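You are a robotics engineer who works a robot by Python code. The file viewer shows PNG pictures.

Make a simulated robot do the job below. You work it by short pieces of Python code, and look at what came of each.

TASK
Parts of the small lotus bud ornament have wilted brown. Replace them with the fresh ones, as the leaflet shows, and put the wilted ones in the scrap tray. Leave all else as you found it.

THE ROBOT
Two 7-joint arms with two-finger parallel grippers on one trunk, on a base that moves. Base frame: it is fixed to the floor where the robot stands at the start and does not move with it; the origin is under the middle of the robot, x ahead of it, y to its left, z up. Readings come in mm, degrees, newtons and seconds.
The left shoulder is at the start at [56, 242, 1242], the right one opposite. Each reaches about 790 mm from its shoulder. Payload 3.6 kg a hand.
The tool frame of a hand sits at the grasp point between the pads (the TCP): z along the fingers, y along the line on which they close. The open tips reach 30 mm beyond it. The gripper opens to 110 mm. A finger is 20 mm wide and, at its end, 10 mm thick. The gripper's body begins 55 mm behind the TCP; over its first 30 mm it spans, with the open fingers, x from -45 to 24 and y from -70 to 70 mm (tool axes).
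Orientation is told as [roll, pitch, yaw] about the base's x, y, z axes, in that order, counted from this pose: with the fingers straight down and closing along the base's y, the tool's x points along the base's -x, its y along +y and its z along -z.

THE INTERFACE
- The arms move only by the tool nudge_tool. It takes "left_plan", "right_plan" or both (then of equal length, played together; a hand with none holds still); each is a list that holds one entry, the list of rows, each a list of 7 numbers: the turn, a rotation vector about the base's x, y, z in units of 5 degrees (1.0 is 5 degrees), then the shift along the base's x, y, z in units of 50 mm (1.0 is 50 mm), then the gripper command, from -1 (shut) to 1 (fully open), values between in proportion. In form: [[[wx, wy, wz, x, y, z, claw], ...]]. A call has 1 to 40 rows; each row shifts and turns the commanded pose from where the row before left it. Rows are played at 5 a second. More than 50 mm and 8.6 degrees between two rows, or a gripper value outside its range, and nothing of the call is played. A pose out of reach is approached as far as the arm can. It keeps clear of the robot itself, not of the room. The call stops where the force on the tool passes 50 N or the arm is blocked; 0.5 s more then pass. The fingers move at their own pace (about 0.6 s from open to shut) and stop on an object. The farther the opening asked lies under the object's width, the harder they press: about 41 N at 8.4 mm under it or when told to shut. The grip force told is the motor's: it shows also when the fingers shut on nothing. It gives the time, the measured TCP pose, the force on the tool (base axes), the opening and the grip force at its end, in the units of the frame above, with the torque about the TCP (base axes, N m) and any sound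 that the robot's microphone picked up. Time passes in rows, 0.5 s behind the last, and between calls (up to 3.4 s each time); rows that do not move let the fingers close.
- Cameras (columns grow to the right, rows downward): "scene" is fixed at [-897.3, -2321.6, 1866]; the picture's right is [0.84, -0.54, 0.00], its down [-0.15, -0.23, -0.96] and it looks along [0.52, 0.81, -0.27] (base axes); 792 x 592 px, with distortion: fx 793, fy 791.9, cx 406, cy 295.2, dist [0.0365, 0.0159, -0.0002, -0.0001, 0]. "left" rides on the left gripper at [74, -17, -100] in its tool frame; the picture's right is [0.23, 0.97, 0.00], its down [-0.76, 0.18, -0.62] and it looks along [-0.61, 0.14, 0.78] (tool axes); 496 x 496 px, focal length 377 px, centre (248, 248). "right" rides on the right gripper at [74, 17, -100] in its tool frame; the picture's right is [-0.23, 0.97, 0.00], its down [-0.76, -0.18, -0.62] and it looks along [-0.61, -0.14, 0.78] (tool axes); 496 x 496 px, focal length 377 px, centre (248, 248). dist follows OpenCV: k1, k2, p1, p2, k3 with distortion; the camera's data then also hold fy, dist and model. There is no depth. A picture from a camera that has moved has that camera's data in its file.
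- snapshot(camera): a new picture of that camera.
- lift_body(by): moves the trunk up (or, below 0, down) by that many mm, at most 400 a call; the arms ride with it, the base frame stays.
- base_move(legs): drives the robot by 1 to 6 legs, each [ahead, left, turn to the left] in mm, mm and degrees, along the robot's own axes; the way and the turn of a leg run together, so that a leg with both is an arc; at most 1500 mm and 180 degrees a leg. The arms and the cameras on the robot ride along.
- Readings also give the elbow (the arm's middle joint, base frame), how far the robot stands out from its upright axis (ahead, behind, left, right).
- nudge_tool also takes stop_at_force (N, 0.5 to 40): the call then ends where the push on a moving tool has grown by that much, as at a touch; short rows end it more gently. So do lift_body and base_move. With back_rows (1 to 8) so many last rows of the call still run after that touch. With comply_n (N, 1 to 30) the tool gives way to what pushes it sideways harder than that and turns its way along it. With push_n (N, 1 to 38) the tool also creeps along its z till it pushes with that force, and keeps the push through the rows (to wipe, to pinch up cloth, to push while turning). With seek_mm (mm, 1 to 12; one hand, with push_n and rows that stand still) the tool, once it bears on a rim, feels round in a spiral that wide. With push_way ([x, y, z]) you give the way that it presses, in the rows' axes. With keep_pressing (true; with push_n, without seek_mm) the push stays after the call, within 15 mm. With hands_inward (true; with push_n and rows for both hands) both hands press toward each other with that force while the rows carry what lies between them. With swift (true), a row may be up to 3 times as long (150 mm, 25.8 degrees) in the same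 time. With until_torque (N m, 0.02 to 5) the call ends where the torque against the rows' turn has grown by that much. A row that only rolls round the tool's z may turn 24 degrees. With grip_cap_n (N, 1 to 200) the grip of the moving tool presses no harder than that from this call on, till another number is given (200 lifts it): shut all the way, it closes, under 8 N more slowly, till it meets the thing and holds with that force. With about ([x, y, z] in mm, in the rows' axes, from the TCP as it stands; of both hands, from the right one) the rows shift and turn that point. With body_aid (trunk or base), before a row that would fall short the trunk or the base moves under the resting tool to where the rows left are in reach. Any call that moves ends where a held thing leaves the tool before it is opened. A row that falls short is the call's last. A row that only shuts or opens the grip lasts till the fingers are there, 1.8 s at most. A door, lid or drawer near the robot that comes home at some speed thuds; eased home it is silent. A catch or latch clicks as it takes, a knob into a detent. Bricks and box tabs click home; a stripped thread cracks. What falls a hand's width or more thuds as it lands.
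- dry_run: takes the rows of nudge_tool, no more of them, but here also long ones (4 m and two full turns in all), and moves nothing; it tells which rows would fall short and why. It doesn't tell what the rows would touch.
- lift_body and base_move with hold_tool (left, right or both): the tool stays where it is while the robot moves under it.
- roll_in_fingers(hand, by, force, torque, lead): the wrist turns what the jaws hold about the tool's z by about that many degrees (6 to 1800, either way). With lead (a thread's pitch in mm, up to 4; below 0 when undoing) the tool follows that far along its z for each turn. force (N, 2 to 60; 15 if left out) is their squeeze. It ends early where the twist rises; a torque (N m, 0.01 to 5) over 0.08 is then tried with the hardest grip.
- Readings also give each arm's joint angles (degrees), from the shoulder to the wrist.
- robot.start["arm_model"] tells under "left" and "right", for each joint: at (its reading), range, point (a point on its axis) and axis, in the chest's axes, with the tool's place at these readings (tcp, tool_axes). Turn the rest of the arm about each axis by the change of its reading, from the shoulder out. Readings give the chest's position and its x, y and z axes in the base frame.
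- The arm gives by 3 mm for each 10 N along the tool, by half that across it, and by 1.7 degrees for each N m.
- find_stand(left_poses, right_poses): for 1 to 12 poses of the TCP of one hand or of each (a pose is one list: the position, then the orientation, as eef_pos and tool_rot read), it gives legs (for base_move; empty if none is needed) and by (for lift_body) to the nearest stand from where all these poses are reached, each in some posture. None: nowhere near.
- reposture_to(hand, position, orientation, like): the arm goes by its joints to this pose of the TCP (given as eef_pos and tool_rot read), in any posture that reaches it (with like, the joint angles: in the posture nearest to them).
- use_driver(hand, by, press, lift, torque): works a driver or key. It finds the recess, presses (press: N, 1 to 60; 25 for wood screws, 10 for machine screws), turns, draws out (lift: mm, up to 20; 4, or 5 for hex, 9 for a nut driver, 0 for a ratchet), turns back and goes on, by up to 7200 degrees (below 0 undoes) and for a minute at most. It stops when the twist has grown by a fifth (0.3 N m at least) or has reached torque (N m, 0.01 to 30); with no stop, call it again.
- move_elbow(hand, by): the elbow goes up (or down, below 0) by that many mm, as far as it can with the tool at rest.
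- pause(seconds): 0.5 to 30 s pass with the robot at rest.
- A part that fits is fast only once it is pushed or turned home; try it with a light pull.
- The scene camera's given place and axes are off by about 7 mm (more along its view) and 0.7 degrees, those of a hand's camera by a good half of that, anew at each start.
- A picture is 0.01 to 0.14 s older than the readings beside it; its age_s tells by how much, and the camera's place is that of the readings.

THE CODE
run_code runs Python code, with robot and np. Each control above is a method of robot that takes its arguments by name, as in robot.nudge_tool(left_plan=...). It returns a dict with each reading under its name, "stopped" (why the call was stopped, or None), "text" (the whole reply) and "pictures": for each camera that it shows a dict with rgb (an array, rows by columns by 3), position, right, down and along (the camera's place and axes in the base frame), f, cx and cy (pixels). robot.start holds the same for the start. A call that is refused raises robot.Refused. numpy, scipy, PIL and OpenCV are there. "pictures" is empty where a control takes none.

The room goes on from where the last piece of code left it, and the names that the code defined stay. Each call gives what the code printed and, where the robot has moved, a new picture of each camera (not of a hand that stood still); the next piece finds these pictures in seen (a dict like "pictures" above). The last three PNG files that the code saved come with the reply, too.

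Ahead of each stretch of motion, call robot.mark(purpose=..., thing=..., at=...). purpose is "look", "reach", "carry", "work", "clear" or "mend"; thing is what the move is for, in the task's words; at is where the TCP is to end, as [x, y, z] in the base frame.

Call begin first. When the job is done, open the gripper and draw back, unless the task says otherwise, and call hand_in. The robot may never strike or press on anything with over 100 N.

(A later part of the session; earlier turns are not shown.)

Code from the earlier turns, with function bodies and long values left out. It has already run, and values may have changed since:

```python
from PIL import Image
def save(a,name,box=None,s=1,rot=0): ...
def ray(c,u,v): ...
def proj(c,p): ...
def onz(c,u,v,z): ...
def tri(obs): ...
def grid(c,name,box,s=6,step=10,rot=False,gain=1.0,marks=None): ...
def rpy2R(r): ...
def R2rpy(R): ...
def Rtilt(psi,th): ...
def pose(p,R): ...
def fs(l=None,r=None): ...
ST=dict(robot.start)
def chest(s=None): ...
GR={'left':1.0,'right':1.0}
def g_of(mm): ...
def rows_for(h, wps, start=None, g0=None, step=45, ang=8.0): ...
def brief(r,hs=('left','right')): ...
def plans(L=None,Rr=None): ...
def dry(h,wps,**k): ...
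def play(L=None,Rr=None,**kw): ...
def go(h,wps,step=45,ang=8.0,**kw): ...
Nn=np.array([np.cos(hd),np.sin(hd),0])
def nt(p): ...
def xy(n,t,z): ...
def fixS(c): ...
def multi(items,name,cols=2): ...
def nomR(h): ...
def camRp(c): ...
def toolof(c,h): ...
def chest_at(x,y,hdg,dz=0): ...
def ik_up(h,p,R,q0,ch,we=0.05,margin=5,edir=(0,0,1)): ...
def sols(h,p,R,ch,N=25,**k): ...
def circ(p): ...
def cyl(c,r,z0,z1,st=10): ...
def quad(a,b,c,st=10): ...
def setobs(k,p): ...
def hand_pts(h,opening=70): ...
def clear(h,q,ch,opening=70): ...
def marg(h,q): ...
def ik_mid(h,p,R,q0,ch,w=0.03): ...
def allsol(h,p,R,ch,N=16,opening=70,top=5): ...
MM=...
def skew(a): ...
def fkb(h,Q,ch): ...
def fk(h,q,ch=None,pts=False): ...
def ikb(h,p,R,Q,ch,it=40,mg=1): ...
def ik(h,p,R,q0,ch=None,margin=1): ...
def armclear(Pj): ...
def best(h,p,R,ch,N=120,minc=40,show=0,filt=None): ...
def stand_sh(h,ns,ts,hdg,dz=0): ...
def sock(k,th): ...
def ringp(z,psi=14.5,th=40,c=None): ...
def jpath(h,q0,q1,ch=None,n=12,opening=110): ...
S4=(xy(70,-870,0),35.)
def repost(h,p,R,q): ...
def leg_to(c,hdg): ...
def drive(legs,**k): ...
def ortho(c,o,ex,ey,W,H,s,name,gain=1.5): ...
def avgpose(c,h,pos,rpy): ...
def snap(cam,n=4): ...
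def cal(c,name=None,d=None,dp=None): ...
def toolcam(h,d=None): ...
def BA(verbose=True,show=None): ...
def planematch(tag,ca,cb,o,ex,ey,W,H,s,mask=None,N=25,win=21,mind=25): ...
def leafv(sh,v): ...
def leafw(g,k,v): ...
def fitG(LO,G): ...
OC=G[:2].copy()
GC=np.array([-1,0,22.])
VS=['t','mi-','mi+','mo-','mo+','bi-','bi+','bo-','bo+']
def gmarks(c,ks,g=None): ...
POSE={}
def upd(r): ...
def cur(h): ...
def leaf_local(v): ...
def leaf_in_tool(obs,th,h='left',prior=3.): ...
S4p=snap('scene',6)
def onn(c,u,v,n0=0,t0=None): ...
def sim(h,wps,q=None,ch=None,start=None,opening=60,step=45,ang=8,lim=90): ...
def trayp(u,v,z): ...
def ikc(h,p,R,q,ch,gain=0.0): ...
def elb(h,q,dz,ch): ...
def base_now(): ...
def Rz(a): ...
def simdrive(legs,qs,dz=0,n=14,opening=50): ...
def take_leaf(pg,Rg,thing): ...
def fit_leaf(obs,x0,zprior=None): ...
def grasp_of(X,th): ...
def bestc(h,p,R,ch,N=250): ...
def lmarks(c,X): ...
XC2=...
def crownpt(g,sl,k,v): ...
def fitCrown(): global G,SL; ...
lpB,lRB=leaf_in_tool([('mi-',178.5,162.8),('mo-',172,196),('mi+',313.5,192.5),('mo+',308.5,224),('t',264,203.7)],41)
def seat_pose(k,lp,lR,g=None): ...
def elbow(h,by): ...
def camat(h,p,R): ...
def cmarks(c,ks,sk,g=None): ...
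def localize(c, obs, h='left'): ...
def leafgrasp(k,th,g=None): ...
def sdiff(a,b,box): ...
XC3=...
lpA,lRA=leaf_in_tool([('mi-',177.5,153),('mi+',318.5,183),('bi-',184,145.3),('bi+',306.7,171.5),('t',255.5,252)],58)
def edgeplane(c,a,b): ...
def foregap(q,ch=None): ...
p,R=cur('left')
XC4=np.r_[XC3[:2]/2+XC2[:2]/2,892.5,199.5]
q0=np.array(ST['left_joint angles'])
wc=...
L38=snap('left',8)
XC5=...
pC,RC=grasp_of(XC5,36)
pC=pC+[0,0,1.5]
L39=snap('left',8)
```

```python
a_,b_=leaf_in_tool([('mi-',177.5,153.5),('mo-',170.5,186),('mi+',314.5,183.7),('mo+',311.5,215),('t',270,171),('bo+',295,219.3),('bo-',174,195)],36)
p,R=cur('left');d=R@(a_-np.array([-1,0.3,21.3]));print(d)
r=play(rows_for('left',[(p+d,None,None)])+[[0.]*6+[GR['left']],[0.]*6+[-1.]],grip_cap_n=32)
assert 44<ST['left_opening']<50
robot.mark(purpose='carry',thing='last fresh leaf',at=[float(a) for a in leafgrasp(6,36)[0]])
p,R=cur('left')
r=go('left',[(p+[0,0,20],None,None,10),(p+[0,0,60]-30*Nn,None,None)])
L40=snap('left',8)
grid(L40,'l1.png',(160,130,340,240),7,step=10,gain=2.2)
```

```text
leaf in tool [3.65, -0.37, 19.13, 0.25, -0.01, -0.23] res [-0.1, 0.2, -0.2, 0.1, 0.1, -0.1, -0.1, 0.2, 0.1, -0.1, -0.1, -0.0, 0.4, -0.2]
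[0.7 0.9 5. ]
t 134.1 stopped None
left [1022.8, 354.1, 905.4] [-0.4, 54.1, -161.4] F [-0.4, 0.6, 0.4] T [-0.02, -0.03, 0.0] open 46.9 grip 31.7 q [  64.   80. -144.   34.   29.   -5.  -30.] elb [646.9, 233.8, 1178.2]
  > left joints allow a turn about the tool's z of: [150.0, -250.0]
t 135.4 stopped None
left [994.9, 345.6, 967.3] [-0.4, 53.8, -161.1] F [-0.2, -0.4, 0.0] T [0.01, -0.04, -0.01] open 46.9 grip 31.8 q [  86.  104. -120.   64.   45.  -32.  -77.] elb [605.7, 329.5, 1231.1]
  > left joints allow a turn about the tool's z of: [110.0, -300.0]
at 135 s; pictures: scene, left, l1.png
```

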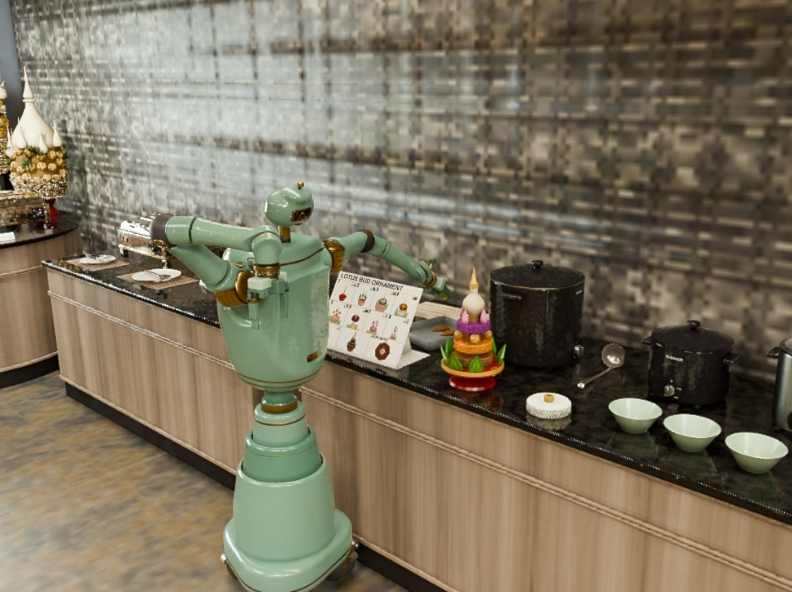

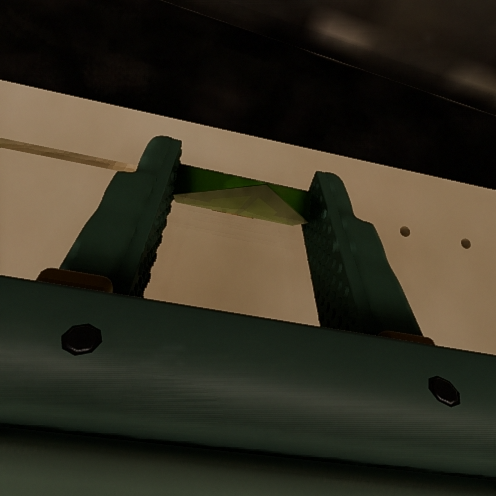

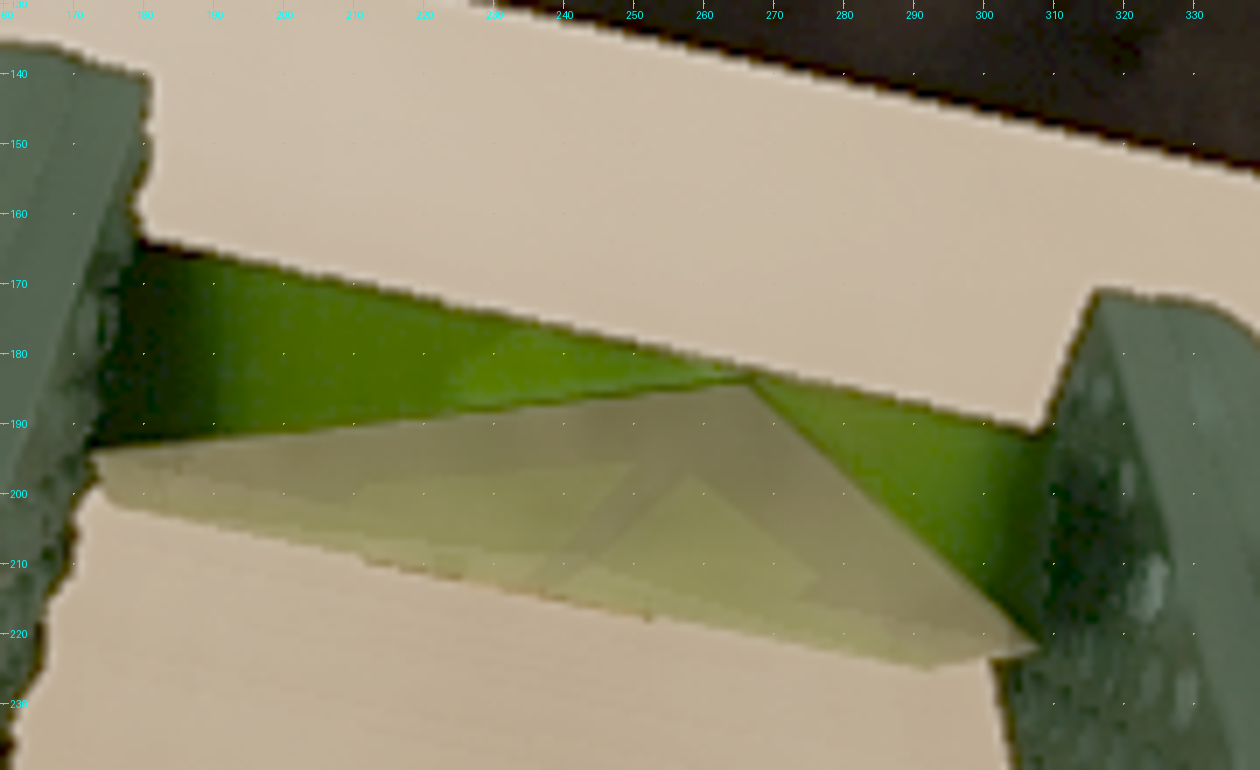

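```python
import inspect
print(VS)
lpC,lRC=leaf_in_tool([('mi-',179,163.3),('mo-',172,194),('mo+',308.5,222),('mi+',312.5,192.5),('t',267,183),('bo+',292.5,225.3),('bo-',175,201.7)],36)
print(lpA,lpB,GC)
tc_=toolcam('left')
grid(L40,'a.png',(140,120,350,270),5,marks=np.array([proj(tc_,lpC+lRC@leaf_local(v)) for v in VS]))
```

```text
['t', 'mi-', 'mi+', 'mo-', 'mo+', 'bi-', 'bi+', 'bo-', 'bo+']
leaf in tool [-0.52, 0.28, 20.99, 0.33, -0.3, -0.48] res [-0.2, -0.6, -0.2, 0.2, -0.1, 0.5, -0.8, -0.7, 0.2, 0.1, 0.4, 0.5, 0.7, 0.1]
[ 4.2  0.  17.4] [-0.3  0.4 19.9] [-1.  0. 22.]
at 135 s; pictures: a.png
```

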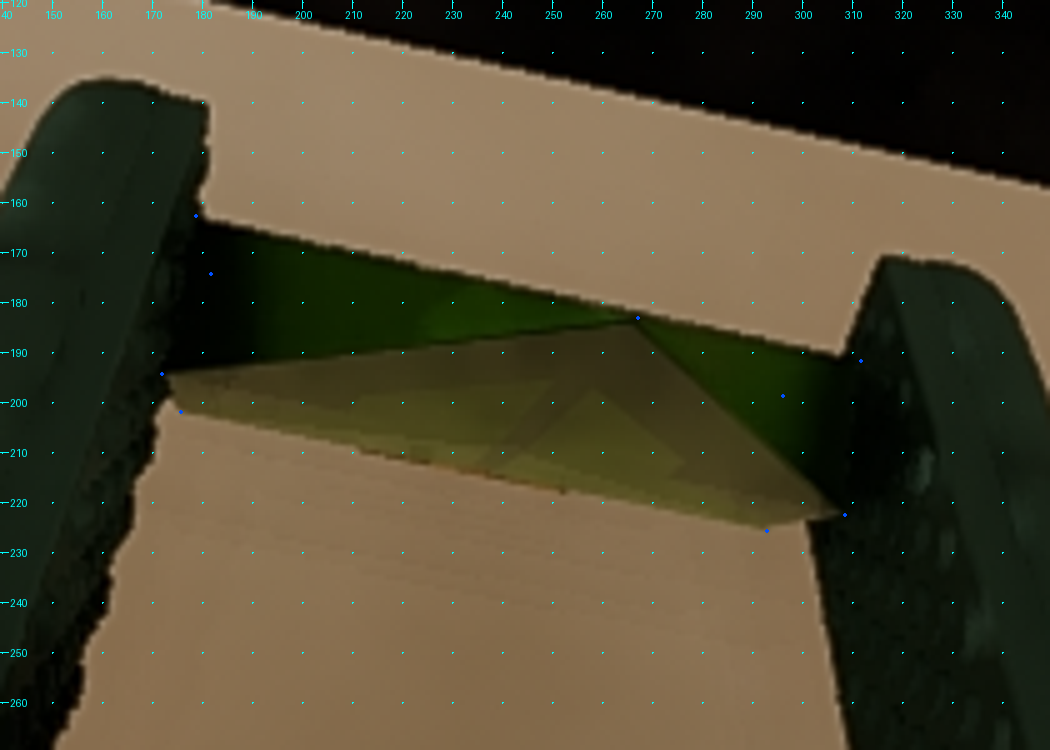

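```python
print(nt(POSE['left'][0]),R2rpy(POSE['left'][1]))
zt=POSE['left'][1][:,2];print('heading',np.degrees(np.arctan2(zt[1],zt[0])))
wl=[(xy(1015,10,1025),Rtilt(14,42),None),(xy(900,-80,1050),Rtilt(5,48),None),(xy(810,-240,1135),Rtilt(-5,52),None),(xy(620,-330,1150),Rtilt(-5,52),None),(xy(430,-300,1110),Rtilt(5,45),None)]
qT=sim('left',wl,opening=48)
lg=leg_to(S4[0],S4[1]);print(lg)
simdrive([lg],{'left':qT,'right':np.array(ST['right_joint angles'])})
S40=snap('scene');Image.fromarray(S40['rgb']).resize((1584,1184),Image.BICUBIC).save('a.png')
```

```text
[1052.1   48.8  967.3] [  -0.4   53.8 -161.1]
heading 19.395683013236933
[1015.   10. 1025.] 2 r q [  81.  112. -100.   79.   63.  -45.  -97.] err 0.0 dq 12 E [ 656.  177. 1255.] {}
[ 900.  -80. 1050.] 4 r q [ 80. 116. -90. 106.  69. -66. -87.] err 0.0 dq 8 E [ 646.  193. 1268.] {}
[ 810. -240. 1135.] 5 r q [  82.   95.  -68.  109.   90. -102.  -77.] err 0.0 dq 8 E [ 688.   90. 1247.] {'pot': (88, 'hand')}
[ 620. -330. 1150.] 5 r q [  91.   67.  -72.  121.  118. -149.  -20.] err 0.0 dq 13 E [ 680.  -62. 1233.] {'stack': (87, 'hand'), 'leaflet': (55, 'hand'), 'pot': (87, 'hand')}
[ 430. -300. 1110.] 5 r q [ 119.   30. -112.  129.  146. -149.   41.] err 0.0 dq 18 E [ 565. -204. 1335.] {'stack': (83, 'hand'), 'leaflet': (76, 'hand')}
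[454.6453996421116, -925.7329245171252, 97.1]
[76. -8.] -55  left [ 414. -308. 1117.] {} right [-206. -429. 1247.] {}
[ 27. -63.] -48  left [ 398. -319. 1117.] {} right [-202. -514. 1247.] {}
[ -15. -123.] -41  left [ 384. -333. 1117.] {} right [-188. -599. 1247.] {}
[ -50. -188.] -34  left [ 372. -348. 1117.] {} right [-164. -681. 1247.] {}
[ -77. -257.] -27  left [ 361. -365. 1117.] {} right [-130. -760. 1247.] {}
[ -95. -328.] -20  left [ 353. -382. 1117.] {} right [ -87. -834. 1247.] {}
[-104. -401.] -14  left [ 347. -401. 1117.] {} right [ -36. -903. 1247.] {}
[-105. -475.] -7  left [ 343. -420. 1117.] {} right [  24. -964. 1247.] {}
[ -96. -548.] 0  left [ 341. -439. 1117.] {'stack': (100, 'hand')} right [   90. -1018.  1247.] {}
[ -79. -619.] 7  left [ 342. -459. 1117.] {'stack': (95, 'hand')} right [  163. -1064.  1247.] {}
[ -54. -688.] 14  left [ 345. -478. 1117.] {'stack': (89, 'hand')} right [  241. -1101.  1247.] {}
[ -20. -754.] 21  left [ 351. -497. 1117.] {'stack': (84, 'hand')} right [  322. -1127.  1247.] {}
[  22. -815.] 28  left [ 359. -515. 1117.] {'stack': (77, 'hand')} right [  406. -1144.  1247.] {}
[  70. -870.] 35  left [ 369. -532. 1117.] {'stack': (71, 'hand')} right [  491. -1151.  1247.] {}
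at 135 s; pictures: a.png
```

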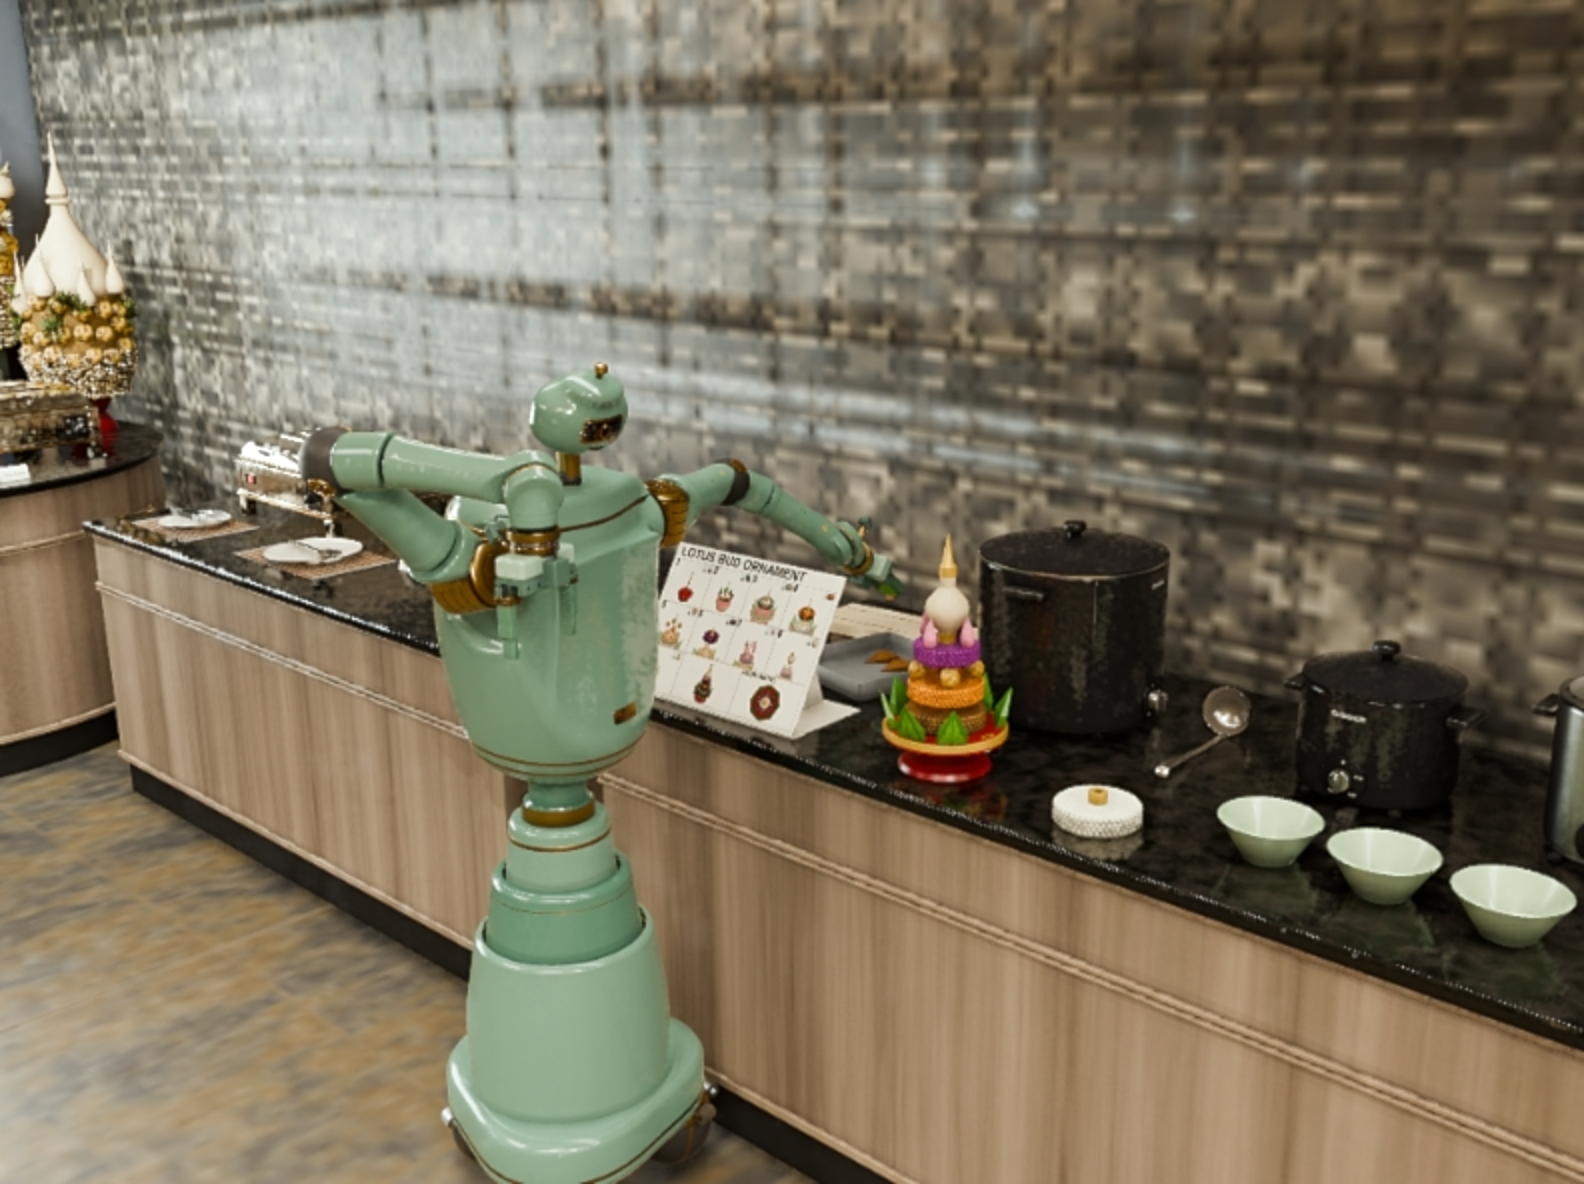

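```python
ps,Rs=seat_pose(6,lpC,lRC);print(ps,nt(ps),R2rpy(Rs))
robot.mark(purpose="carry",thing="fresh leaf",at=[float(a) for a in ps])
r=go('left',wl)
print(nt(POSE['left'][0]),nt(r['left_elbow']))
S41=snap('scene');print(sdiff(S4p,S41,(335,300,400,360)))
```

```text
[ 675.  -428.   955.2] [ 525.7 -602.1  955.2] [ -0.6  54.3 -75.6]
t 140.0 stopped None
left [495.3, -166.7, 1109.6] [0.1, 45.1, -175.0] F [-0.4, 0.3, 1.4] T [0.01, 0.0, 0.01] open 46.9 grip 32.0 q [ 124.   28. -117.  128.  138. -137.   32.] elb [590.1, -34.7, 1364.2]
  > left joints allow a turn about the tool's z of: [220.0, -170.0]
[ 427.6 -300.5 1109.6] [ 555.9 -200.9 1364.2]
[0.08, 0.02]
at 140 s; pictures: scene, left
```

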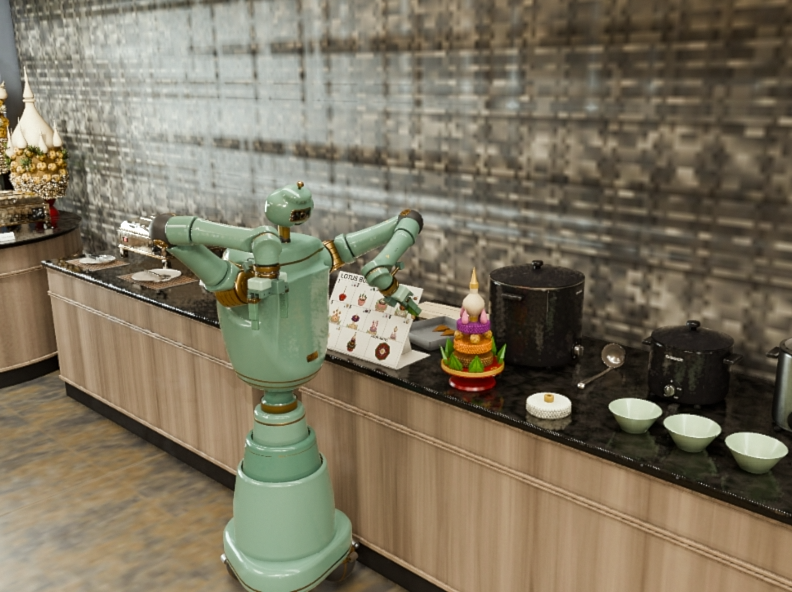

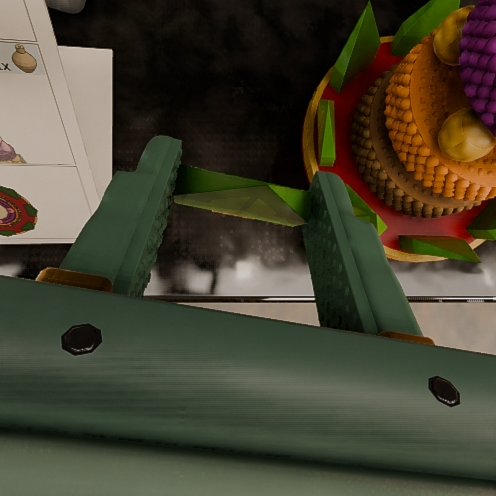

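```python
print(MM['right']['rg'].tolist(),MM['left']['rg'].tolist())
print(ST['stands out'])
def hubp(c,ztop,psi,th=40,lift=1.5):
    # lowest finger corner on the axis, 'lift' above the ring's top face
    R=Rtilt(psi,th);return np.r_[c[:2],ztop+lift]-R@np.array([-10,0,30.]),R
for (n_,t_,hd_) in[(70,-870,35),(90,-850,35),(90,-830,30),(100,-860,42)]:
    c=xy(n_,t_,0);ch=chest_at(c[0],c[1],hd_);print('stand',n_,t_,hd_)
    print(' leafC',best('left',ps,Rs,ch))
    for z in(950,1250): print(' L brown',z,best('left',*hubp(OC,z,14.3),ch))
    for z in(950,1100,1280): print(' R orn',z,best('right',*hubp(OC,z,104.3),ch,show=2))
    for psi in(45,75,104): print(' R white',psi,best('right',*hubp(xy(497,-805,0),878,psi),ch,show=1))
```

```text
[[-66.0, 170.0], [-23.0, 147.0], [-147.0, 147.0], [2.0, 144.0], [-164.0, 164.0], [-164.0, 164.0], [-172.0, 172.0]] [[-66.0, 170.0], [-23.0, 147.0], [-147.0, 147.0], [2.0, 144.0], [-164.0, 164.0], [-164.0, 164.0], [-172.0, 172.0]]
[435.0, 309.0, 434.0, 545.0]
stand 70 -870 35
 leafC (array([  90.8,   -2.9, -118.7,   70.8,  116.4, -137. ,   18.4]), 20, 96)
 L brown 950 (array([  94.6,   55.6, -116.2,  114. ,   33.6,  -43.4,  -91. ]), 30, 60)
 L brown 1250 (array([ 119.3,   57.4,  -88.7,  112.3,  100.7,  -75.8, -118.5]), 32, 174)
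     [  77.   -6.  -88.   58. -111.   39.  -20.] m 17 c 60 E [ 459. -932. 1143.]
     [ 83.  -6. -99.  58. -98.  31. -16.] m 17 c 60 E [ 465. -928. 1170.]
 R orn 950 (array([  76.8,   -5.6,  -87.8,   57.6, -110.7,   39.1,  -19.9]), 17, 60)
     [  97.   -3.  -91.   66. -100.   47.  -13.] m 20 c 109 E [ 481. -940. 1250.]
     [  95.   -3.  -87.   66. -104.   49.  -14.] m 20 c 109 E [ 481. -939. 1240.]
 R orn 1100 (array([ 97.3,  -3. , -90.6,  65.7, -99.7,  46.5, -13.1]), 20, 109)
     [120.  -8. -92.  50. -75.  60. -28.] m 15 c 195 E [ 442. -923. 1366.]
     [122.  -8. -96.  50. -70.  58. -28.] m 15 c 195 E [ 439. -924. 1372.]
 R orn 1280 (array([119.9,  -8.1, -92.2,  50.4, -75.1,  60.3, -27.7]), 15, 195)
     [ 45.  34. -85. 125. 143. 100.  48.] m 19 c 136 E [  417. -1165.  1031.]
 R white 45 (array([ 45.3,  33.5, -84.9, 125. , 142.6, 100.1,  48.3]), 19, 136)
     [  47.   47.  -82.  125.   25.  -57. -112.] m 19 c 137 E [  417. -1230.  1071.]
 R white 75 (array([  47.4,   47.3,  -81.6,  124.8,   25. ,  -56.7, -112.2]), 19, 137)
     [  28.   42.  -47.  114. -132.   57.  -40.] m 30 c 130 E [  368. -1229.  1022.]
 R white 104 (array([  28. ,   42.2,  -47.3,  113.8, -131.6,   56.6,  -39.9]), 30, 130)
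stand 90 -850 35
 leafC (array([  98.3,   -8.6, -129.8,   75.4,  123.2, -125.6,   18.6]), 14, 99)
 L brown 950 (array([  85.3,   58.1, -105.9,  119.7,   34.8,  -51.2,  -92.6]), 24, 60)
 L brown 1250 (array([ 138.4,   56.7, -110. ,  118. ,  101.1,  -65.7, -114.9]), 26, 174)
     [  77.   -0.  -89.   69. -120.   40.   -8.] m 23 c 60 E [ 491. -938. 1139.]
     [  80.   -0.  -95.   69. -115.   35.   -5.] m 23 c 60 E [ 495. -936. 1156.]
 R orn 950 (array([  76.5,   -0.3,  -89.2,   69.3, -120. ,   39.6,   -8.3]), 23, 60)
     [  98.    2.  -91.   76. -107.   46.   -4.] m 25 c 109 E [ 511. -943. 1252.]
     [  98.    2.  -91.   76. -106.   46.   -3.] m 25 c 109 E [ 511. -943. 1253.]
 R orn 1100 (array([  97.7,    1.7,  -91. ,   76.4, -106.5,   46.4,   -3.6]), 25, 109)
     [120.  -2. -90.  63. -81.  58. -18.] m 21 c 195 E [ 476. -933. 1371.]
     [119.  -2. -87.  63. -85.  60. -18.] m 21 c 195 E [ 479. -931. 1363.]
 R orn 1280 (array([120.3,  -2.1, -90.3,  63.3, -80.9,  58.2, -18.2]), 21, 195)
     [ 55.  36. -99. 130. 141. 105.  58.] m 14 c 137 E [  463. -1149.  1063.]
 R white 45 (array([ 55.1,  35.9, -99. , 129.7, 140.6, 104.6,  57.6]), 14, 137)
     [  43.   51.  -81.  129.   22.  -57. -111.] m 15 c 137 E [  422. -1229.  1071.]
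 R white 75 (array([  43.2,   50.8,  -80.6,  129.4,   21.8,  -57.5, -111.3]), 15, 137)
     [  17.   41.  -37.  119. -135.   63.  -45.] m 25 c 110 E [  350. -1219.  1004.]
 R white 104 (array([  17.2,   40.8,  -36.7,  118.8, -135.5,   62.9,  -45.5]), 25, 110)
stand 90 -830 30
 leafC (array([  95.8,   -2.9, -125. ,   79.6,  126.9, -135. ,   28.9]), 20, 75)
 L brown 950 (array([  96.8,   60.4, -121.5,  125.5,   28.4,  -54.6,  -77.6]), 18, 60)
 L brown 1250 (array([ 145.6,   60.8, -115.3,  123.8,  100.9,  -69. , -108.4]), 20, 174)
     [  77.   -4.  -90.   68. -115.   39.  -14.] m 19 c 60 E [ 475. -936. 1140.]
     [  81.   -4.  -97.   68. -109.   34.  -10.] m 19 c 60 E [ 481. -933. 1160.]
 R orn 950 (array([  76.7,   -3.6,  -90.1,   67.7, -115.5,   39.3,  -13.8]), 19, 60)
     [  98.   -2.  -91.   75. -102.   46.   -8.] m 21 c 109 E [ 495. -942. 1253.]
     [  95.   -2.  -88.   75. -107.   49.   -9.] m 21 c 109 E [ 496. -941. 1240.]
 R orn 1100 (array([  98. ,   -1.7,  -91.4,   74.9, -102.2,   45.6,   -8.2]), 21, 109)
     [121.  -5. -90.  62. -77.  58. -22.] m 18 c 195 E [ 461. -929. 1371.]
     [122.  -5. -93.  62. -73.  56. -23.] m 18 c 195 E [ 457. -930. 1378.]
 R orn 1280 (array([120.5,  -5.4, -89.6,  61.6, -77.5,  58.4, -22.4]), 18, 195)
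     [ 52.  36. -95. 129. 143.  98.  54.] m 15 c 137 E [  426. -1162.  1053.]
 R white 45 (array([ 51.7,  35.9, -94.8, 128.9, 143.3,  98.3,  53.8]), 15, 137)
     [  46.   49.  -82.  127.   25.  -54. -117.] m 17 c 137 E [  397. -1229.  1073.]
 R white 75 (array([  46. ,   49.4,  -82.1,  127.5,   25.1,  -53.5, -117.3]), 17, 137)
     [  26.   43.  -46.  116. -129.   59.  -46.] m 28 c 126 E [  347. -1218.  1020.]
 R white 104 (array([  25.6,   42.7,  -45.9,  115.9, -129.2,   59.2,  -46.2]), 28, 126)
stand 100 -860 42
 leafC (array([  89.1,   -9.9, -117. ,   70.2,  116.6, -140.5,   20.3]), 13, 93)
 L brown 950 (array([  78.2,   51.1,  -95.7,  114.5,   40.9,  -50.4, -104.8]), 30, 60)
 L brown 1250 (array([ 132.2,   49.5, -104.7,  112.8,  101.7,  -62.5, -119.9]), 31, 174)
     [  84.    8. -100.   78. -125.   33.   14.] m 31 c 60 E [ 537. -934. 1172.]
     [  84.    8. -100.   78. -125.   33.   14.] m 31 c 60 E [ 537. -934. 1173.]
 R orn 950 (array([  83.9,    7.6, -100. ,   78.5, -125.5,   32.6,   14.3]), 31, 60)
     [  95.   10.  -88.   85. -118.   51.    5.] m 33 c 109 E [ 549. -942. 1241.]
     [  99.   10.  -92.   85. -115.   47.    8.] m 33 c 109 E [ 548. -942. 1256.]
 R orn 1100 (array([  95.4,   10. ,  -88. ,   85.1, -118.2,   50.8,    5.5]), 33, 109)
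     [118.   7. -87.  73. -93.  61.  -8.] m 30 c 195 E [ 520. -935. 1363.]
     [115.   6. -83.  73. -98.  64.  -8.] m 29 c 195 E [ 523. -932. 1351.]
 R orn 1280 (array([118.2,   6.5, -86.8,  73. , -93.1,  60.8,  -7.8]), 30, 195)
     [  63.   37. -111.  134.  136.  115.   66.] m 10 c 137 E [  524. -1109.  1090.]
 R white 45 (array([  63.1,   36.9, -110.8,  133.6,  135.7,  115.5,   65.6]), 10, 137)
     [  82.   48. -130.  134.  149.   67.   79.] m 10 c 137 E [  542. -1159.  1171.]
 R white 75 (array([  82.3,   48.4, -129.8,  134.5,  149. ,   66.9,   79. ]), 10, 137)
     [   2.   38.  -21.  125. -142.   68.  -48.] m 19 c 94 E [  344. -1213.   988.]
 R white 104 (array([   2.1,   37.7,  -21.4,  125.2, -142.2,   67.8,  -47.6]), 19, 94)
at 140 s; pictures: none, as the robot has not moved
```

```python
qT=np.array(ST['left_joint angles']);u6=np.array([np.cos(np.radians(104.3)),np.sin(np.radians(104.3)),0])
for (n_,t_,hd_) in[(70,-870,35),(70,-850,38),(70,-860,42)]:
    c=xy(n_,t_,0);ch=chest_at(c[0],c[1],hd_);print('== stand',n_,t_,hd_)
    pre=ps-28*u6+[0,0,36]
    q=sim('left',[(xy(420,-640,1075),Rtilt(100,42),None),(pre,Rs,None),(ps+[0,0,16],Rs,None),(ps,Rs,None),(ps-60*u6+[0,0,50],Rs,None),(xy(390,-630,1060),Rtilt(60,42),None),(xy(340,-520,1100),Rtilt(20,40),None)],q=qT,ch=ch,opening=50)
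    print(' right')
    q0=ik('right',*hubp(OC,1170,104.3),np.array([110,0,-90,62,-88,55,-18.]),ch)[0]
    W_=[hubp(OC,1240,104.3),hubp(xy(560,-680,0),1200,104.3),hubp(xy(455,-670,0),850,104.3),hubp(xy(500,-640,0),1100,104.3),hubp(OC,1100,104.3),hubp(OC,1250,104.3),hubp(xy(640,-870,0),1000,100),hubp(xy(640,-870,0),878,100),hubp(OC,1000,104.3),hubp(OC,1250,104.3),hubp(xy(640,-690,0),878,104),hubp(xy(497,-805,0),878,104),hubp(OC,1250,104.3),hubp(OC,950,104.3)]
    q=sim('right',[(a,b,None) for a,b in W_],q=q0,ch=ch,opening=40,lim=-100)
```

```text
== stand 70 -870 35
[ 420. -640. 1075.] 3 r q [ 116.    3. -117.  110.  141. -136.   36.] err 0.0 dq 9 E [ 333. -536. 1340.] {'stack': (66, 'hand')}
[ 525. -630.  991.] 3 r q [  96.   -6. -118.   72.  126. -141.   23.] err 0.0 dq 15 E [ 358. -581. 1228.] {'stack': (52, 'hand')}
[ 526. -602.  971.] 1 r q [  92.   -2. -117.   73.  119. -140.   20.] err 0.0 dq 7 E [ 353. -559. 1210.] {'stack': (22, 'hand')}
[ 526. -602.  955.] 1 r q [  90.   -2. -117.   71.  116. -139.   19.] err 0.0 dq 3 E [ 352. -562. 1197.] {'stack': (20, 'hand'), 'counter': (87, 'hand')}
[ 523. -662. 1005.] 2 r q [  98.  -11. -119.   70.  132. -144.   26.] err 0.0 dq 8 E [ 361. -607. 1238.] {'stack': (52, 'hand')}
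[ 390. -630. 1060.] 6 r q [ 105.   19. -111.  139.  112. -145.   21.] err 0.0 dq 15 E [ 309. -454. 1281.] {'stack': (81, 'hand')}
[ 340. -520. 1100.] 6 r q [  83.   82.  -80.  143.   71.  -66. -107.] err 71.0 dq 26 E [  18. -311. 1231.] {'stack': (45, 'hand')}
 right
[ 530. -508. 1268.] 2 r q [113.  -6. -88.  57. -86.  58. -22.] err 0.0 dq 4 E [ 460. -930. 1335.] {}
[ 559. -697. 1228.] 5 r q [110.  31. -90.  98. -88.  54. -17.] err 0.0 dq 12 E [  503. -1124.  1313.] {}
[ 454. -687.  878.] 9 r q [  68.   25. -103.  101. -154.   30.   25.] err 0.0 dq 9 E [  480. -1102.  1101.] {}
[ 499. -657. 1128.] 6 r q [ 104.   25.  -98.  107. -110.   41.   10.] err 0.0 dq 9 E [  512. -1089.  1280.] {}
[ 530. -508. 1128.] 4 r q [100.  -3. -94.  66. -95.  44. -13.] err 0.0 dq 13 E [ 480. -939. 1260.] {}
[ 530. -508. 1278.] 4 r q [114.  -6. -87.  55. -86.  60. -23.] err 0.0 dq 5 E [ 457. -928. 1338.] {}
[ 638. -886. 1028.] 11 r q [ 85.  59. -92.  99. -78.  42. -53.] err 0.0 dq 12 E [  455. -1261.  1205.] {}
[ 638. -886.  906.] 3 r q [ 68.  52. -90.  87. -70.  33. -68.] err 0.0 dq 6 E [  454. -1237.  1144.] {}
[ 530. -508. 1028.] 10 r q [  90.   -5. -101.   62.  -96.   33.  -12.] err 0.0 dq 12 E [ 475. -933. 1208.] {}
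[ 530. -508. 1278.] 6 r q [115.  -6. -89.  55. -84.  59. -23.] err 0.0 dq 5 E [ 456. -929. 1343.] {}
[ 639. -707.  906.] 10 r q [ 72.  23. -91.  67. -79.  35. -57.] err 0.0 dq 11 E [  491. -1086.  1123.] {}
[ 496. -822.  906.] 5 r q [  72.   51. -103.  114. -127.   22.   -1.] err 0.0 dq 14 E [  459. -1230.  1146.] {}
[ 530. -508. 1278.] 11 r q [111.  -7. -81.  55. -94.  64. -23.] err 0.0 dq 14 E [ 460. -926. 1326.] {}
[ 530. -508.  978.] 7 r q [  80.   -6.  -93.   58. -105.   35.  -18.] err 0.0 dq 5 E [ 462. -931. 1155.] {}
== stand 70 -850 38
[ 420. -640. 1075.] 4 r q [ 116.   -3. -115.  105.  142. -136.   35.] err 0.0 dq 8 E [ 326. -536. 1336.] {'stack': (67, 'hand')}
[ 525. -630.  991.] 3 r q [  94.  -13. -118.   65.  125. -142.   20.] err 0.0 dq 16 E [ 347. -585. 1220.] {'stack': (52, 'hand')}
[ 526. -602.  971.] 1 r q [  91.   -9. -117.   66.  119. -140.   18.] err 0.0 dq 7 E [ 343. -563. 1203.] {'stack': (22, 'hand')}
[ 526. -602.  955.] 1 r q [  88.  -10. -116.   64.  115. -139.   17.] err 0.0 dq 3 E [ 341. -567. 1189.] {'stack': (20, 'hand'), 'counter': (87, 'hand')}
[ 523. -662. 1005.] 2 r q [  96.  -18. -117.   62.  131. -145.   23.] err 0.0 dq 8 E [ 348. -612. 1228.] {'stack': (52, 'hand')}
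[ 390. -630. 1060.] 6 r q [ 104.   12. -109.  135.  113. -145.   20.] err 0.0 dq 17 E [ 307. -453. 1279.] {'stack': (81, 'hand')}
[ 340. -520. 1100.] 6 r q [ 78.  71. -74. 143.  71. -77. -99.] err 64.8 dq 25 E [  46. -292. 1211.] {'stack': (49, 'hand')}
 right
[ 530. -508. 1268.] 2 r q [114.   4. -90.  69. -88.  56. -15.] err 0.0 dq 4 E [ 485. -936. 1342.] {}
[ 559. -697. 1228.] 5 r q [112.  39. -91. 104. -89.  54. -16.] err 0.0 dq 10 E [  509. -1125.  1313.] {}
[ 454. -687.  878.] 9 r q [  67.   33. -102.  107. -158.   31.   28.] err 0.0 dq 10 E [  488. -1100.  1101.] {}
[ 499. -657. 1128.] 6 r q [ 105.   33.  -99.  114. -113.   41.   13.] err 0.0 dq 9 E [  521. -1089.  1280.] {}
[ 530. -508. 1128.] 4 r q [ 101.    6.  -96.   76. -100.   42.   -4.] err 0.0 dq 11 E [ 504. -942. 1267.] {}
[ 530. -508. 1278.] 4 r q [115.   3. -88.  67. -89.  58. -16.] err 0.0 dq 4 E [ 483. -934. 1343.] {}
[ 638. -886. 1028.] 11 r q [ 85.  67. -93. 103. -74.  42. -56.] err 0.0 dq 10 E [  450. -1256.  1212.] {}
[ 638. -886.  906.] 3 r q [ 68.  60. -91.  91. -64.  32. -72.] err 0.0 dq 7 E [  456. -1231.  1156.] {}
[ 530. -508. 1028.] 10 r q [  94.    4. -105.   74. -101.   29.    0.] err 0.0 dq 14 E [ 500. -932. 1224.] {}
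[ 530. -508. 1278.] 6 r q [117.   3. -92.  67. -84.  55. -16.] err 0.0 dq 5 E [ 480. -936. 1354.] {}
[ 639. -707.  906.] 10 r q [ 73.  32. -94.  74. -77.  31. -54.] err 0.0 dq 12 E [  504. -1089.  1133.] {}
[ 496. -822.  906.] 5 r q [  71.   58. -104.  118. -129.   19.    0.] err 0.0 dq 16 E [  460. -1225.  1157.] {}
[ 530. -508. 1278.] 11 r q [111.   3. -82.  67. -96.  62. -16.] err 0.0 dq 12 E [ 487. -931. 1328.] {}
[ 530. -508.  978.] 7 r q [  81.    4.  -95.   69. -112.   34.   -6.] err 0.0 dq 5 E [ 490. -935. 1160.] {}
== stand 70 -860 42
[ 420. -640. 1075.] 5 r q [ 114.   -5. -113.  103.  140. -138.   32.] err 0.0 dq 7 E [ 308. -538. 1328.] {'stack': (75, 'hand')}
[ 525. -630.  991.] 3 r q [  91.  -16. -114.   60.  120. -143.   16.] err 0.0 dq 17 E [ 328. -595. 1207.] {'stack': (52, 'hand')}
[ 526. -602.  971.] 1 r q [  88.  -13. -113.   61.  113. -140.   12.] err 0.0 dq 7 E [ 324. -575. 1191.] {'stack': (22, 'hand')}
[ 526. -602.  955.] 1 r q [  86.  -13. -113.   59.  109. -139.   11.] err 0.0 dq 3 E [ 322. -579. 1178.] {'stack': (20, 'hand'), 'counter': (87, 'hand')}
[ 523. -662. 1005.] 2 r q [  92.  -21. -114.   57.  125. -147.   19.] err 0.0 dq 8 E [ 330. -621. 1214.] {'stack': (52, 'hand')}
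[ 390. -630. 1060.] 6 r q [ 100.   13. -105.  132.  110. -147.   15.] err 0.0 dq 18 E [ 280. -447. 1258.] {'stack': (81, 'hand')}
[ 340. -520. 1100.] 6 r q [  76.   67.  -72.  143.   69.  -78. -100.] err 46.4 dq 24 E [  25. -306. 1200.] {'stack': (66, 'hand')}
 right
[ 530. -508. 1268.] 2 r q [115.   8. -91.  72. -90.  55. -11.] err 0.0 dq 4 E [ 498. -938. 1345.] {}
[ 559. -697. 1228.] 5 r q [114.  44. -93. 107. -90.  53. -12.] err 0.0 dq 10 E [  521. -1127.  1316.] {}
[ 454. -687.  878.] 9 r q [  65.   36. -100.  109. -163.   33.   31.] err 0.0 dq 11 E [  500. -1099.  1098.] {}
[ 499. -657. 1128.] 6 r q [ 103.   37.  -97.  116. -118.   44.   15.] err 0.0 dq 9 E [  536. -1087.  1273.] {}
[ 530. -508. 1128.] 4 r q [ 100.   10.  -95.   79. -105.   43.    0.] err 0.0 dq 11 E [ 518. -943. 1264.] {}
[ 530. -508. 1278.] 4 r q [114.   7. -88.  71. -93.  59. -12.] err 0.0 dq 4 E [ 499. -936. 1341.] {}
[ 638. -886. 1028.] 11 r q [ 85.  72. -93. 106. -76.  40. -53.] err 0.0 dq 11 E [  459. -1261.  1216.] {}
[ 638. -886.  906.] 3 r q [ 67.  64. -92.  94. -63.  28. -70.] err 0.0 dq 7 E [  468. -1236.  1164.] {}
[ 530. -508. 1028.] 10 r q [  94.    8. -104.   77. -107.   30.    6.] err 0.0 dq 16 E [ 515. -934. 1223.] {}
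[ 530. -508. 1278.] 6 r q [117.   7. -92.  71. -87.  56. -12.] err 0.0 dq 5 E [ 495. -938. 1353.] {}
[ 639. -707.  906.] 10 r q [ 74.  37. -95.  78. -79.  28. -49.] err 0.0 dq 13 E [  519. -1094.  1138.] {}
[ 496. -822.  906.] 5 r q [  66.   62. -100.  120. -137.   20.    6.] err 0.0 dq 17 E [  471. -1227.  1153.] {}
[ 530. -508. 1278.] 11 r q [ 110.    7.  -81.   71. -100.   64.  -13.] err 0.0 dq 12 E [ 503. -932. 1324.] {}
[ 530. -508.  978.] 7 r q [  80.    8.  -93.   73. -118.   35.   -2.] err 0.0 dq 5 E [ 504. -937. 1156.] {}
at 140 s; pictures: none, as the robot has not moved
```

```python
c=xy(70,-865,0);ch=chest_at(c[0],c[1],36)
q=sim('left',[(xy(420,-640,1075),Rtilt(100,42),None),(pre,Rs,None),(ps,Rs,None),(ps-45*u6+[0,0,50],Rs,None)],q=qT,ch=ch,opening=50)
for name,W_ in {'a':[(xy(420,-600,1090),Rtilt(95,40),None),(xy(395,-470,1120),Rtilt(80,40),None),(xy(420,-340,1130),Rtilt(45,40),None),(xy(450,-330,1130),Rtilt(10,40),None),(*hubp(OC,1000,14.3),None),(*hubp(OC,950,14.3),None),(*hubp(OC,1250,14.3),None),(xy(440,-310,1200),Rtilt(30,40),None)],
 'b':[(xy(420,-600,1090),Rtilt(95,40),None),(xy(380,-470,1130),Rtilt(85,40),None),(xy(380,-330,1150),Rtilt(65,40),None),(xy(430,-480,1100),Rtilt(59,40),None),(*hubp(OC,950,59.3),None),(*hubp(OC,1250,59.3),None),(xy(400,-310,1230),Rtilt(59,40),None)]}.items():
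    print(name);q_=sim('left',W_,q=q,ch=ch,opening=55)
    _,_,Pj=fk('left',q_,ch,True);print([np.round(nt(x)).tolist() for x in Pj[[1,3,5]]])
qR=np.array(ST['right_joint angles'])
pF,RF=hubp(xy(525,-620,0),1200,104.3)
for q0 in([110,15,-90,80,-88,55,-18.],[110,15,-90,80,92,-55,162.]):
    q1,e=ik('right',pF,RF,np.array(q0),ch);print(np.round(q1),e);jpath('right',qR,q1,ch,n=8)
print('nudge from start');sim('right',[(pF,RF,None),(*hubp(OC,1170,104.3),None),(*hubp(OC,950,104.3),None),(*hubp(OC,1250,104.3),None),(*hubp(xy(497,-805,0),878,104),None)],q=qR,ch=ch,lim=-100)
```

```text
[ 420. -640. 1075.] 4 r q [ 116.    1. -116.  109.  141. -136.   36.] err 0.0 dq 7 E [ 330. -536. 1339.] {'stack': (67, 'hand')}
[ 525. -630.  991.] 3 r q [  95.   -8. -118.   70.  126. -142.   22.] err 0.0 dq 15 E [ 354. -582. 1226.] {'stack': (52, 'hand')}
[ 526. -602.  955.] 2 r q [  89.   -5. -117.   69.  116. -139.   18.] err 0.0 dq 5 E [ 348. -563. 1194.] {'stack': (20, 'hand'), 'counter': (87, 'hand')}
[ 524. -647. 1005.] 2 r q [  97.  -11. -118.   70.  130. -144.   24.] err 0.0 dq 7 E [ 356. -595. 1236.] {'stack': (46, 'hand')}
a
[ 420. -600. 1090.] 4 r q [ 117.    9. -116.  115.  137. -140.   33.] err 0.0 dq 14 E [ 314. -496. 1342.] {'stack': (51, 'hand')}
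[ 395. -470. 1120.] 4 r q [ 109.   46. -104.  134.  115. -149.    7.] err 0.0 dq 11 E [ 196. -348. 1289.] {'stack': (31, 'hand')}
[ 420. -340. 1130.] 5 r q [ 80.  79. -70. 126.  70. -80. -95.] err 0.0 dq 24 E [  23. -305. 1228.] {'stack': (42, 'hand')}
[ 450. -330. 1130.] 5 r q [  79.   80.  -69.  108.  101.  -52. -165.] err 0.0 dq 15 E [  17. -306. 1229.] {'stack': (82, 'hand')}
[ 514. -491. 1028.] 5 r q [  70.   57.  -76.  117.   54.  -60. -114.] err 0.0 dq 12 E [ 127. -326. 1164.] {'stack': (-7, 'hand')}
[ 514. -491.  978.] 2 r q [  64.   56.  -77.  114.   45.  -54. -113.] err 0.0 dq 5 E [ 126. -333. 1141.] {'stack': (-18, 'hand')}
[ 514. -491. 1278.] 7 r q [ 103.   53.  -68.  112.  100.  -88. -116.] err 0.0 dq 8 E [ 158. -328. 1278.] {'stack': (-7, 'hand')}
[ 440. -310. 1200.] 5 r q [  89.   79.  -67.  112.   91.  -72. -130.] err 0.0 dq 6 E [  23. -305. 1243.] {'stack': (5, 'hand')}
[[43.0, -618.0, 1242.0], [23.0, -305.0, 1243.0], [298.0, -344.0, 1322.0]]
b
[ 420. -600. 1090.] 4 r q [ 117.    9. -116.  115.  137. -140.   33.] err 0.0 dq 14 E [ 314. -496. 1342.] {'stack': (51, 'hand')}
[ 380. -470. 1130.] 4 r q [ 116.   44. -110.  135.  123. -148.   14.] err 0.0 dq 10 E [ 197. -355. 1318.] {'stack': (38, 'hand')}
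[ 380. -330. 1150.] 4 r q [  87.   78.  -74.  131.   78. -107.  -66.] err 0.0 dq 23 E [  30. -305. 1236.] {'stack': (66, 'hand')}
[ 430. -480. 1100.] 4 r q [  86.   52.  -84.  135.   84. -132.  -34.] err 0.0 dq 8 E [ 170. -333. 1208.] {'stack': (4, 'hand')}
[ 518. -503.  978.] 4 r q [  74.   36.  -90.  109.   56. -112.  -43.] err 0.0 dq 8 E [ 226. -383. 1142.] {'stack': (-18, 'hand')}
[ 518. -503. 1278.] 7 r q [ 107.   34.  -74.  108.  109. -141.  -42.] err 0.0 dq 8 E [ 244. -386. 1305.] {'stack': (-8, 'hand')}
[ 400. -310. 1230.] 6 r q [  84.   74.  -54.  122.   90. -111.  -82.] err 0.0 dq 9 E [  48. -305. 1237.] {'stack': (1, 'hand')}
[[43.0, -618.0, 1242.0], [48.0, -305.0, 1237.0], [293.0, -408.0, 1352.0]]
[112.  23. -92.  97. -93.  51.  -6.] 4.0613541722400253e-13
0.0 tcp [ 800. -950. 1247.] z [0.0, 0.0, -1.0] E [  612. -1172.  1455.] {}
0.14 tcp [ 915. -972. 1234.] z [0.44, 0.22, -0.87] E [  633. -1222.  1377.] {}
0.29 tcp [1006. -947. 1241.] z [0.74, 0.39, -0.55] E [  670. -1229.  1297.] {}
0.43 tcp [1043. -860. 1277.] z [0.8, 0.59, -0.13] E [  720. -1196.  1237.] {}
0.57 tcp [ 995. -726. 1328.] z [0.52, 0.82, 0.21] E [  769. -1131.  1210.] {}
0.71 tcp [ 869. -593. 1348.] z [0.01, 0.97, 0.25] E [  804. -1047.  1220.] {}
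0.86 tcp [ 734. -504. 1301.] z [-0.37, 0.92, -0.14] E [ 814. -960. 1264.] {}
1.0 tcp [ 684. -461. 1228.] z [-0.19, 0.74, -0.64] E [ 789. -882. 1327.] {'stack': (117, 'hand')}
[ 136.   17. -122.   97.  147.  -25.  171.] 3.5315964783813533e-13
0.0 tcp [ 800. -950. 1247.] z [0.0, 0.0, -1.0] E [  612. -1172.  1455.] {}
0.14 tcp [ 826. -941. 1219.] z [-0.05, 0.44, -0.9] E [  631. -1227.  1368.] {}
0.29 tcp [ 847. -883. 1197.] z [-0.12, 0.73, -0.67] E [  674. -1229.  1284.] {}
0.43 tcp [ 848. -787. 1195.] z [-0.24, 0.85, -0.46] E [  731. -1184.  1232.] {}
0.57 tcp [ 817. -677. 1213.] z [-0.36, 0.86, -0.35] E [  783. -1107.  1227.] {}
0.71 tcp [ 759. -578. 1230.] z [-0.43, 0.82, -0.38] E [  809. -1020.  1271.] {}
0.86 tcp [ 703. -507. 1233.] z [-0.39, 0.77, -0.51] E [ 795. -940. 1346.] {}
1.0 tcp [ 684. -461. 1228.] z [-0.19, 0.74, -0.64] E [ 737. -881. 1427.] {'stack': (117, 'hand')}
nudge from start
[ 524. -637. 1228.] 15 r q [-58. 146.  73. 103. 135. -34. 171.] err 77.6 dq 40 E [  491. -1133.  1354.] {}
[ 530. -508. 1198.] 3 r q [-65. 146.  70. 107. 123. -22. 171.] err 187.5 dq 14 E [  502. -1129.  1323.] {}
[ 530. -508.  978.] 5 r q [-65. 146.  55. 111. 112.  -8. 171.] err 234.9 dq 6 E [  504. -1132.  1316.] {}
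[ 530. -508. 1278.] 7 r q [-48. 146.  60. 108. 134. -16. 171.] err 218.0 dq 11 E [  472. -1142.  1391.] {}
[ 496. -822.  906.] 11 r q [-65. 146.  23. 120. 112.  21. 143.] err 175.9 dq 63 E [  504. -1142.  1304.] {}
at 140 s; pictures: none, as the robot has not moved
```

```python
lg=leg_to(xy(65,-855,0),36.5);print(lg)
robot.mark(purpose="carry",thing="fresh leaf",at=[float(a) for a in ps])
r=drive([lg])
print(nt(POSE['left'][0]),nt(POSE['right'][0]))
L41=snap('left');R41=snap('right');S41=snap('scene')
```

```text
[430.97214079682306, -923.3057412861963, 98.6]
t 145.3 stopped None
left [478.3, -397.0, 1108.1] [0.3, 44.9, -77.4] F [-0.1, 0.5, 0.0] T [-0.02, -0.02, 0.0] open 46.9 grip 31.9 q [ 124.   28. -117.  128.  138. -137.   32.] elb [337.4, -324.8, 1359.1]
right [775.5, -951.9, 1241.5] [0.0, -0.1, 35.5] F [-0.9, 0.3, -0.3] T [0.0, -0.03, -0.01] open 109.7 grip 0.0 q [ 21. 134.  -4. 119. 164. -99.  48.] elb [588.9, -1169.6, 1451.2]
  > cut short: leg 1
base [288.4, -809.1, 35.4] nt [  46.7 -857.7    0. ] [434.0, 316.0, 436.0, 544.0] [320.9, -786.0, 1239.6]
[ 345.8 -516.5 1108.1] [  473.2 -1133.   1241.5]
at 145 s; pictures: scene, right, left
```

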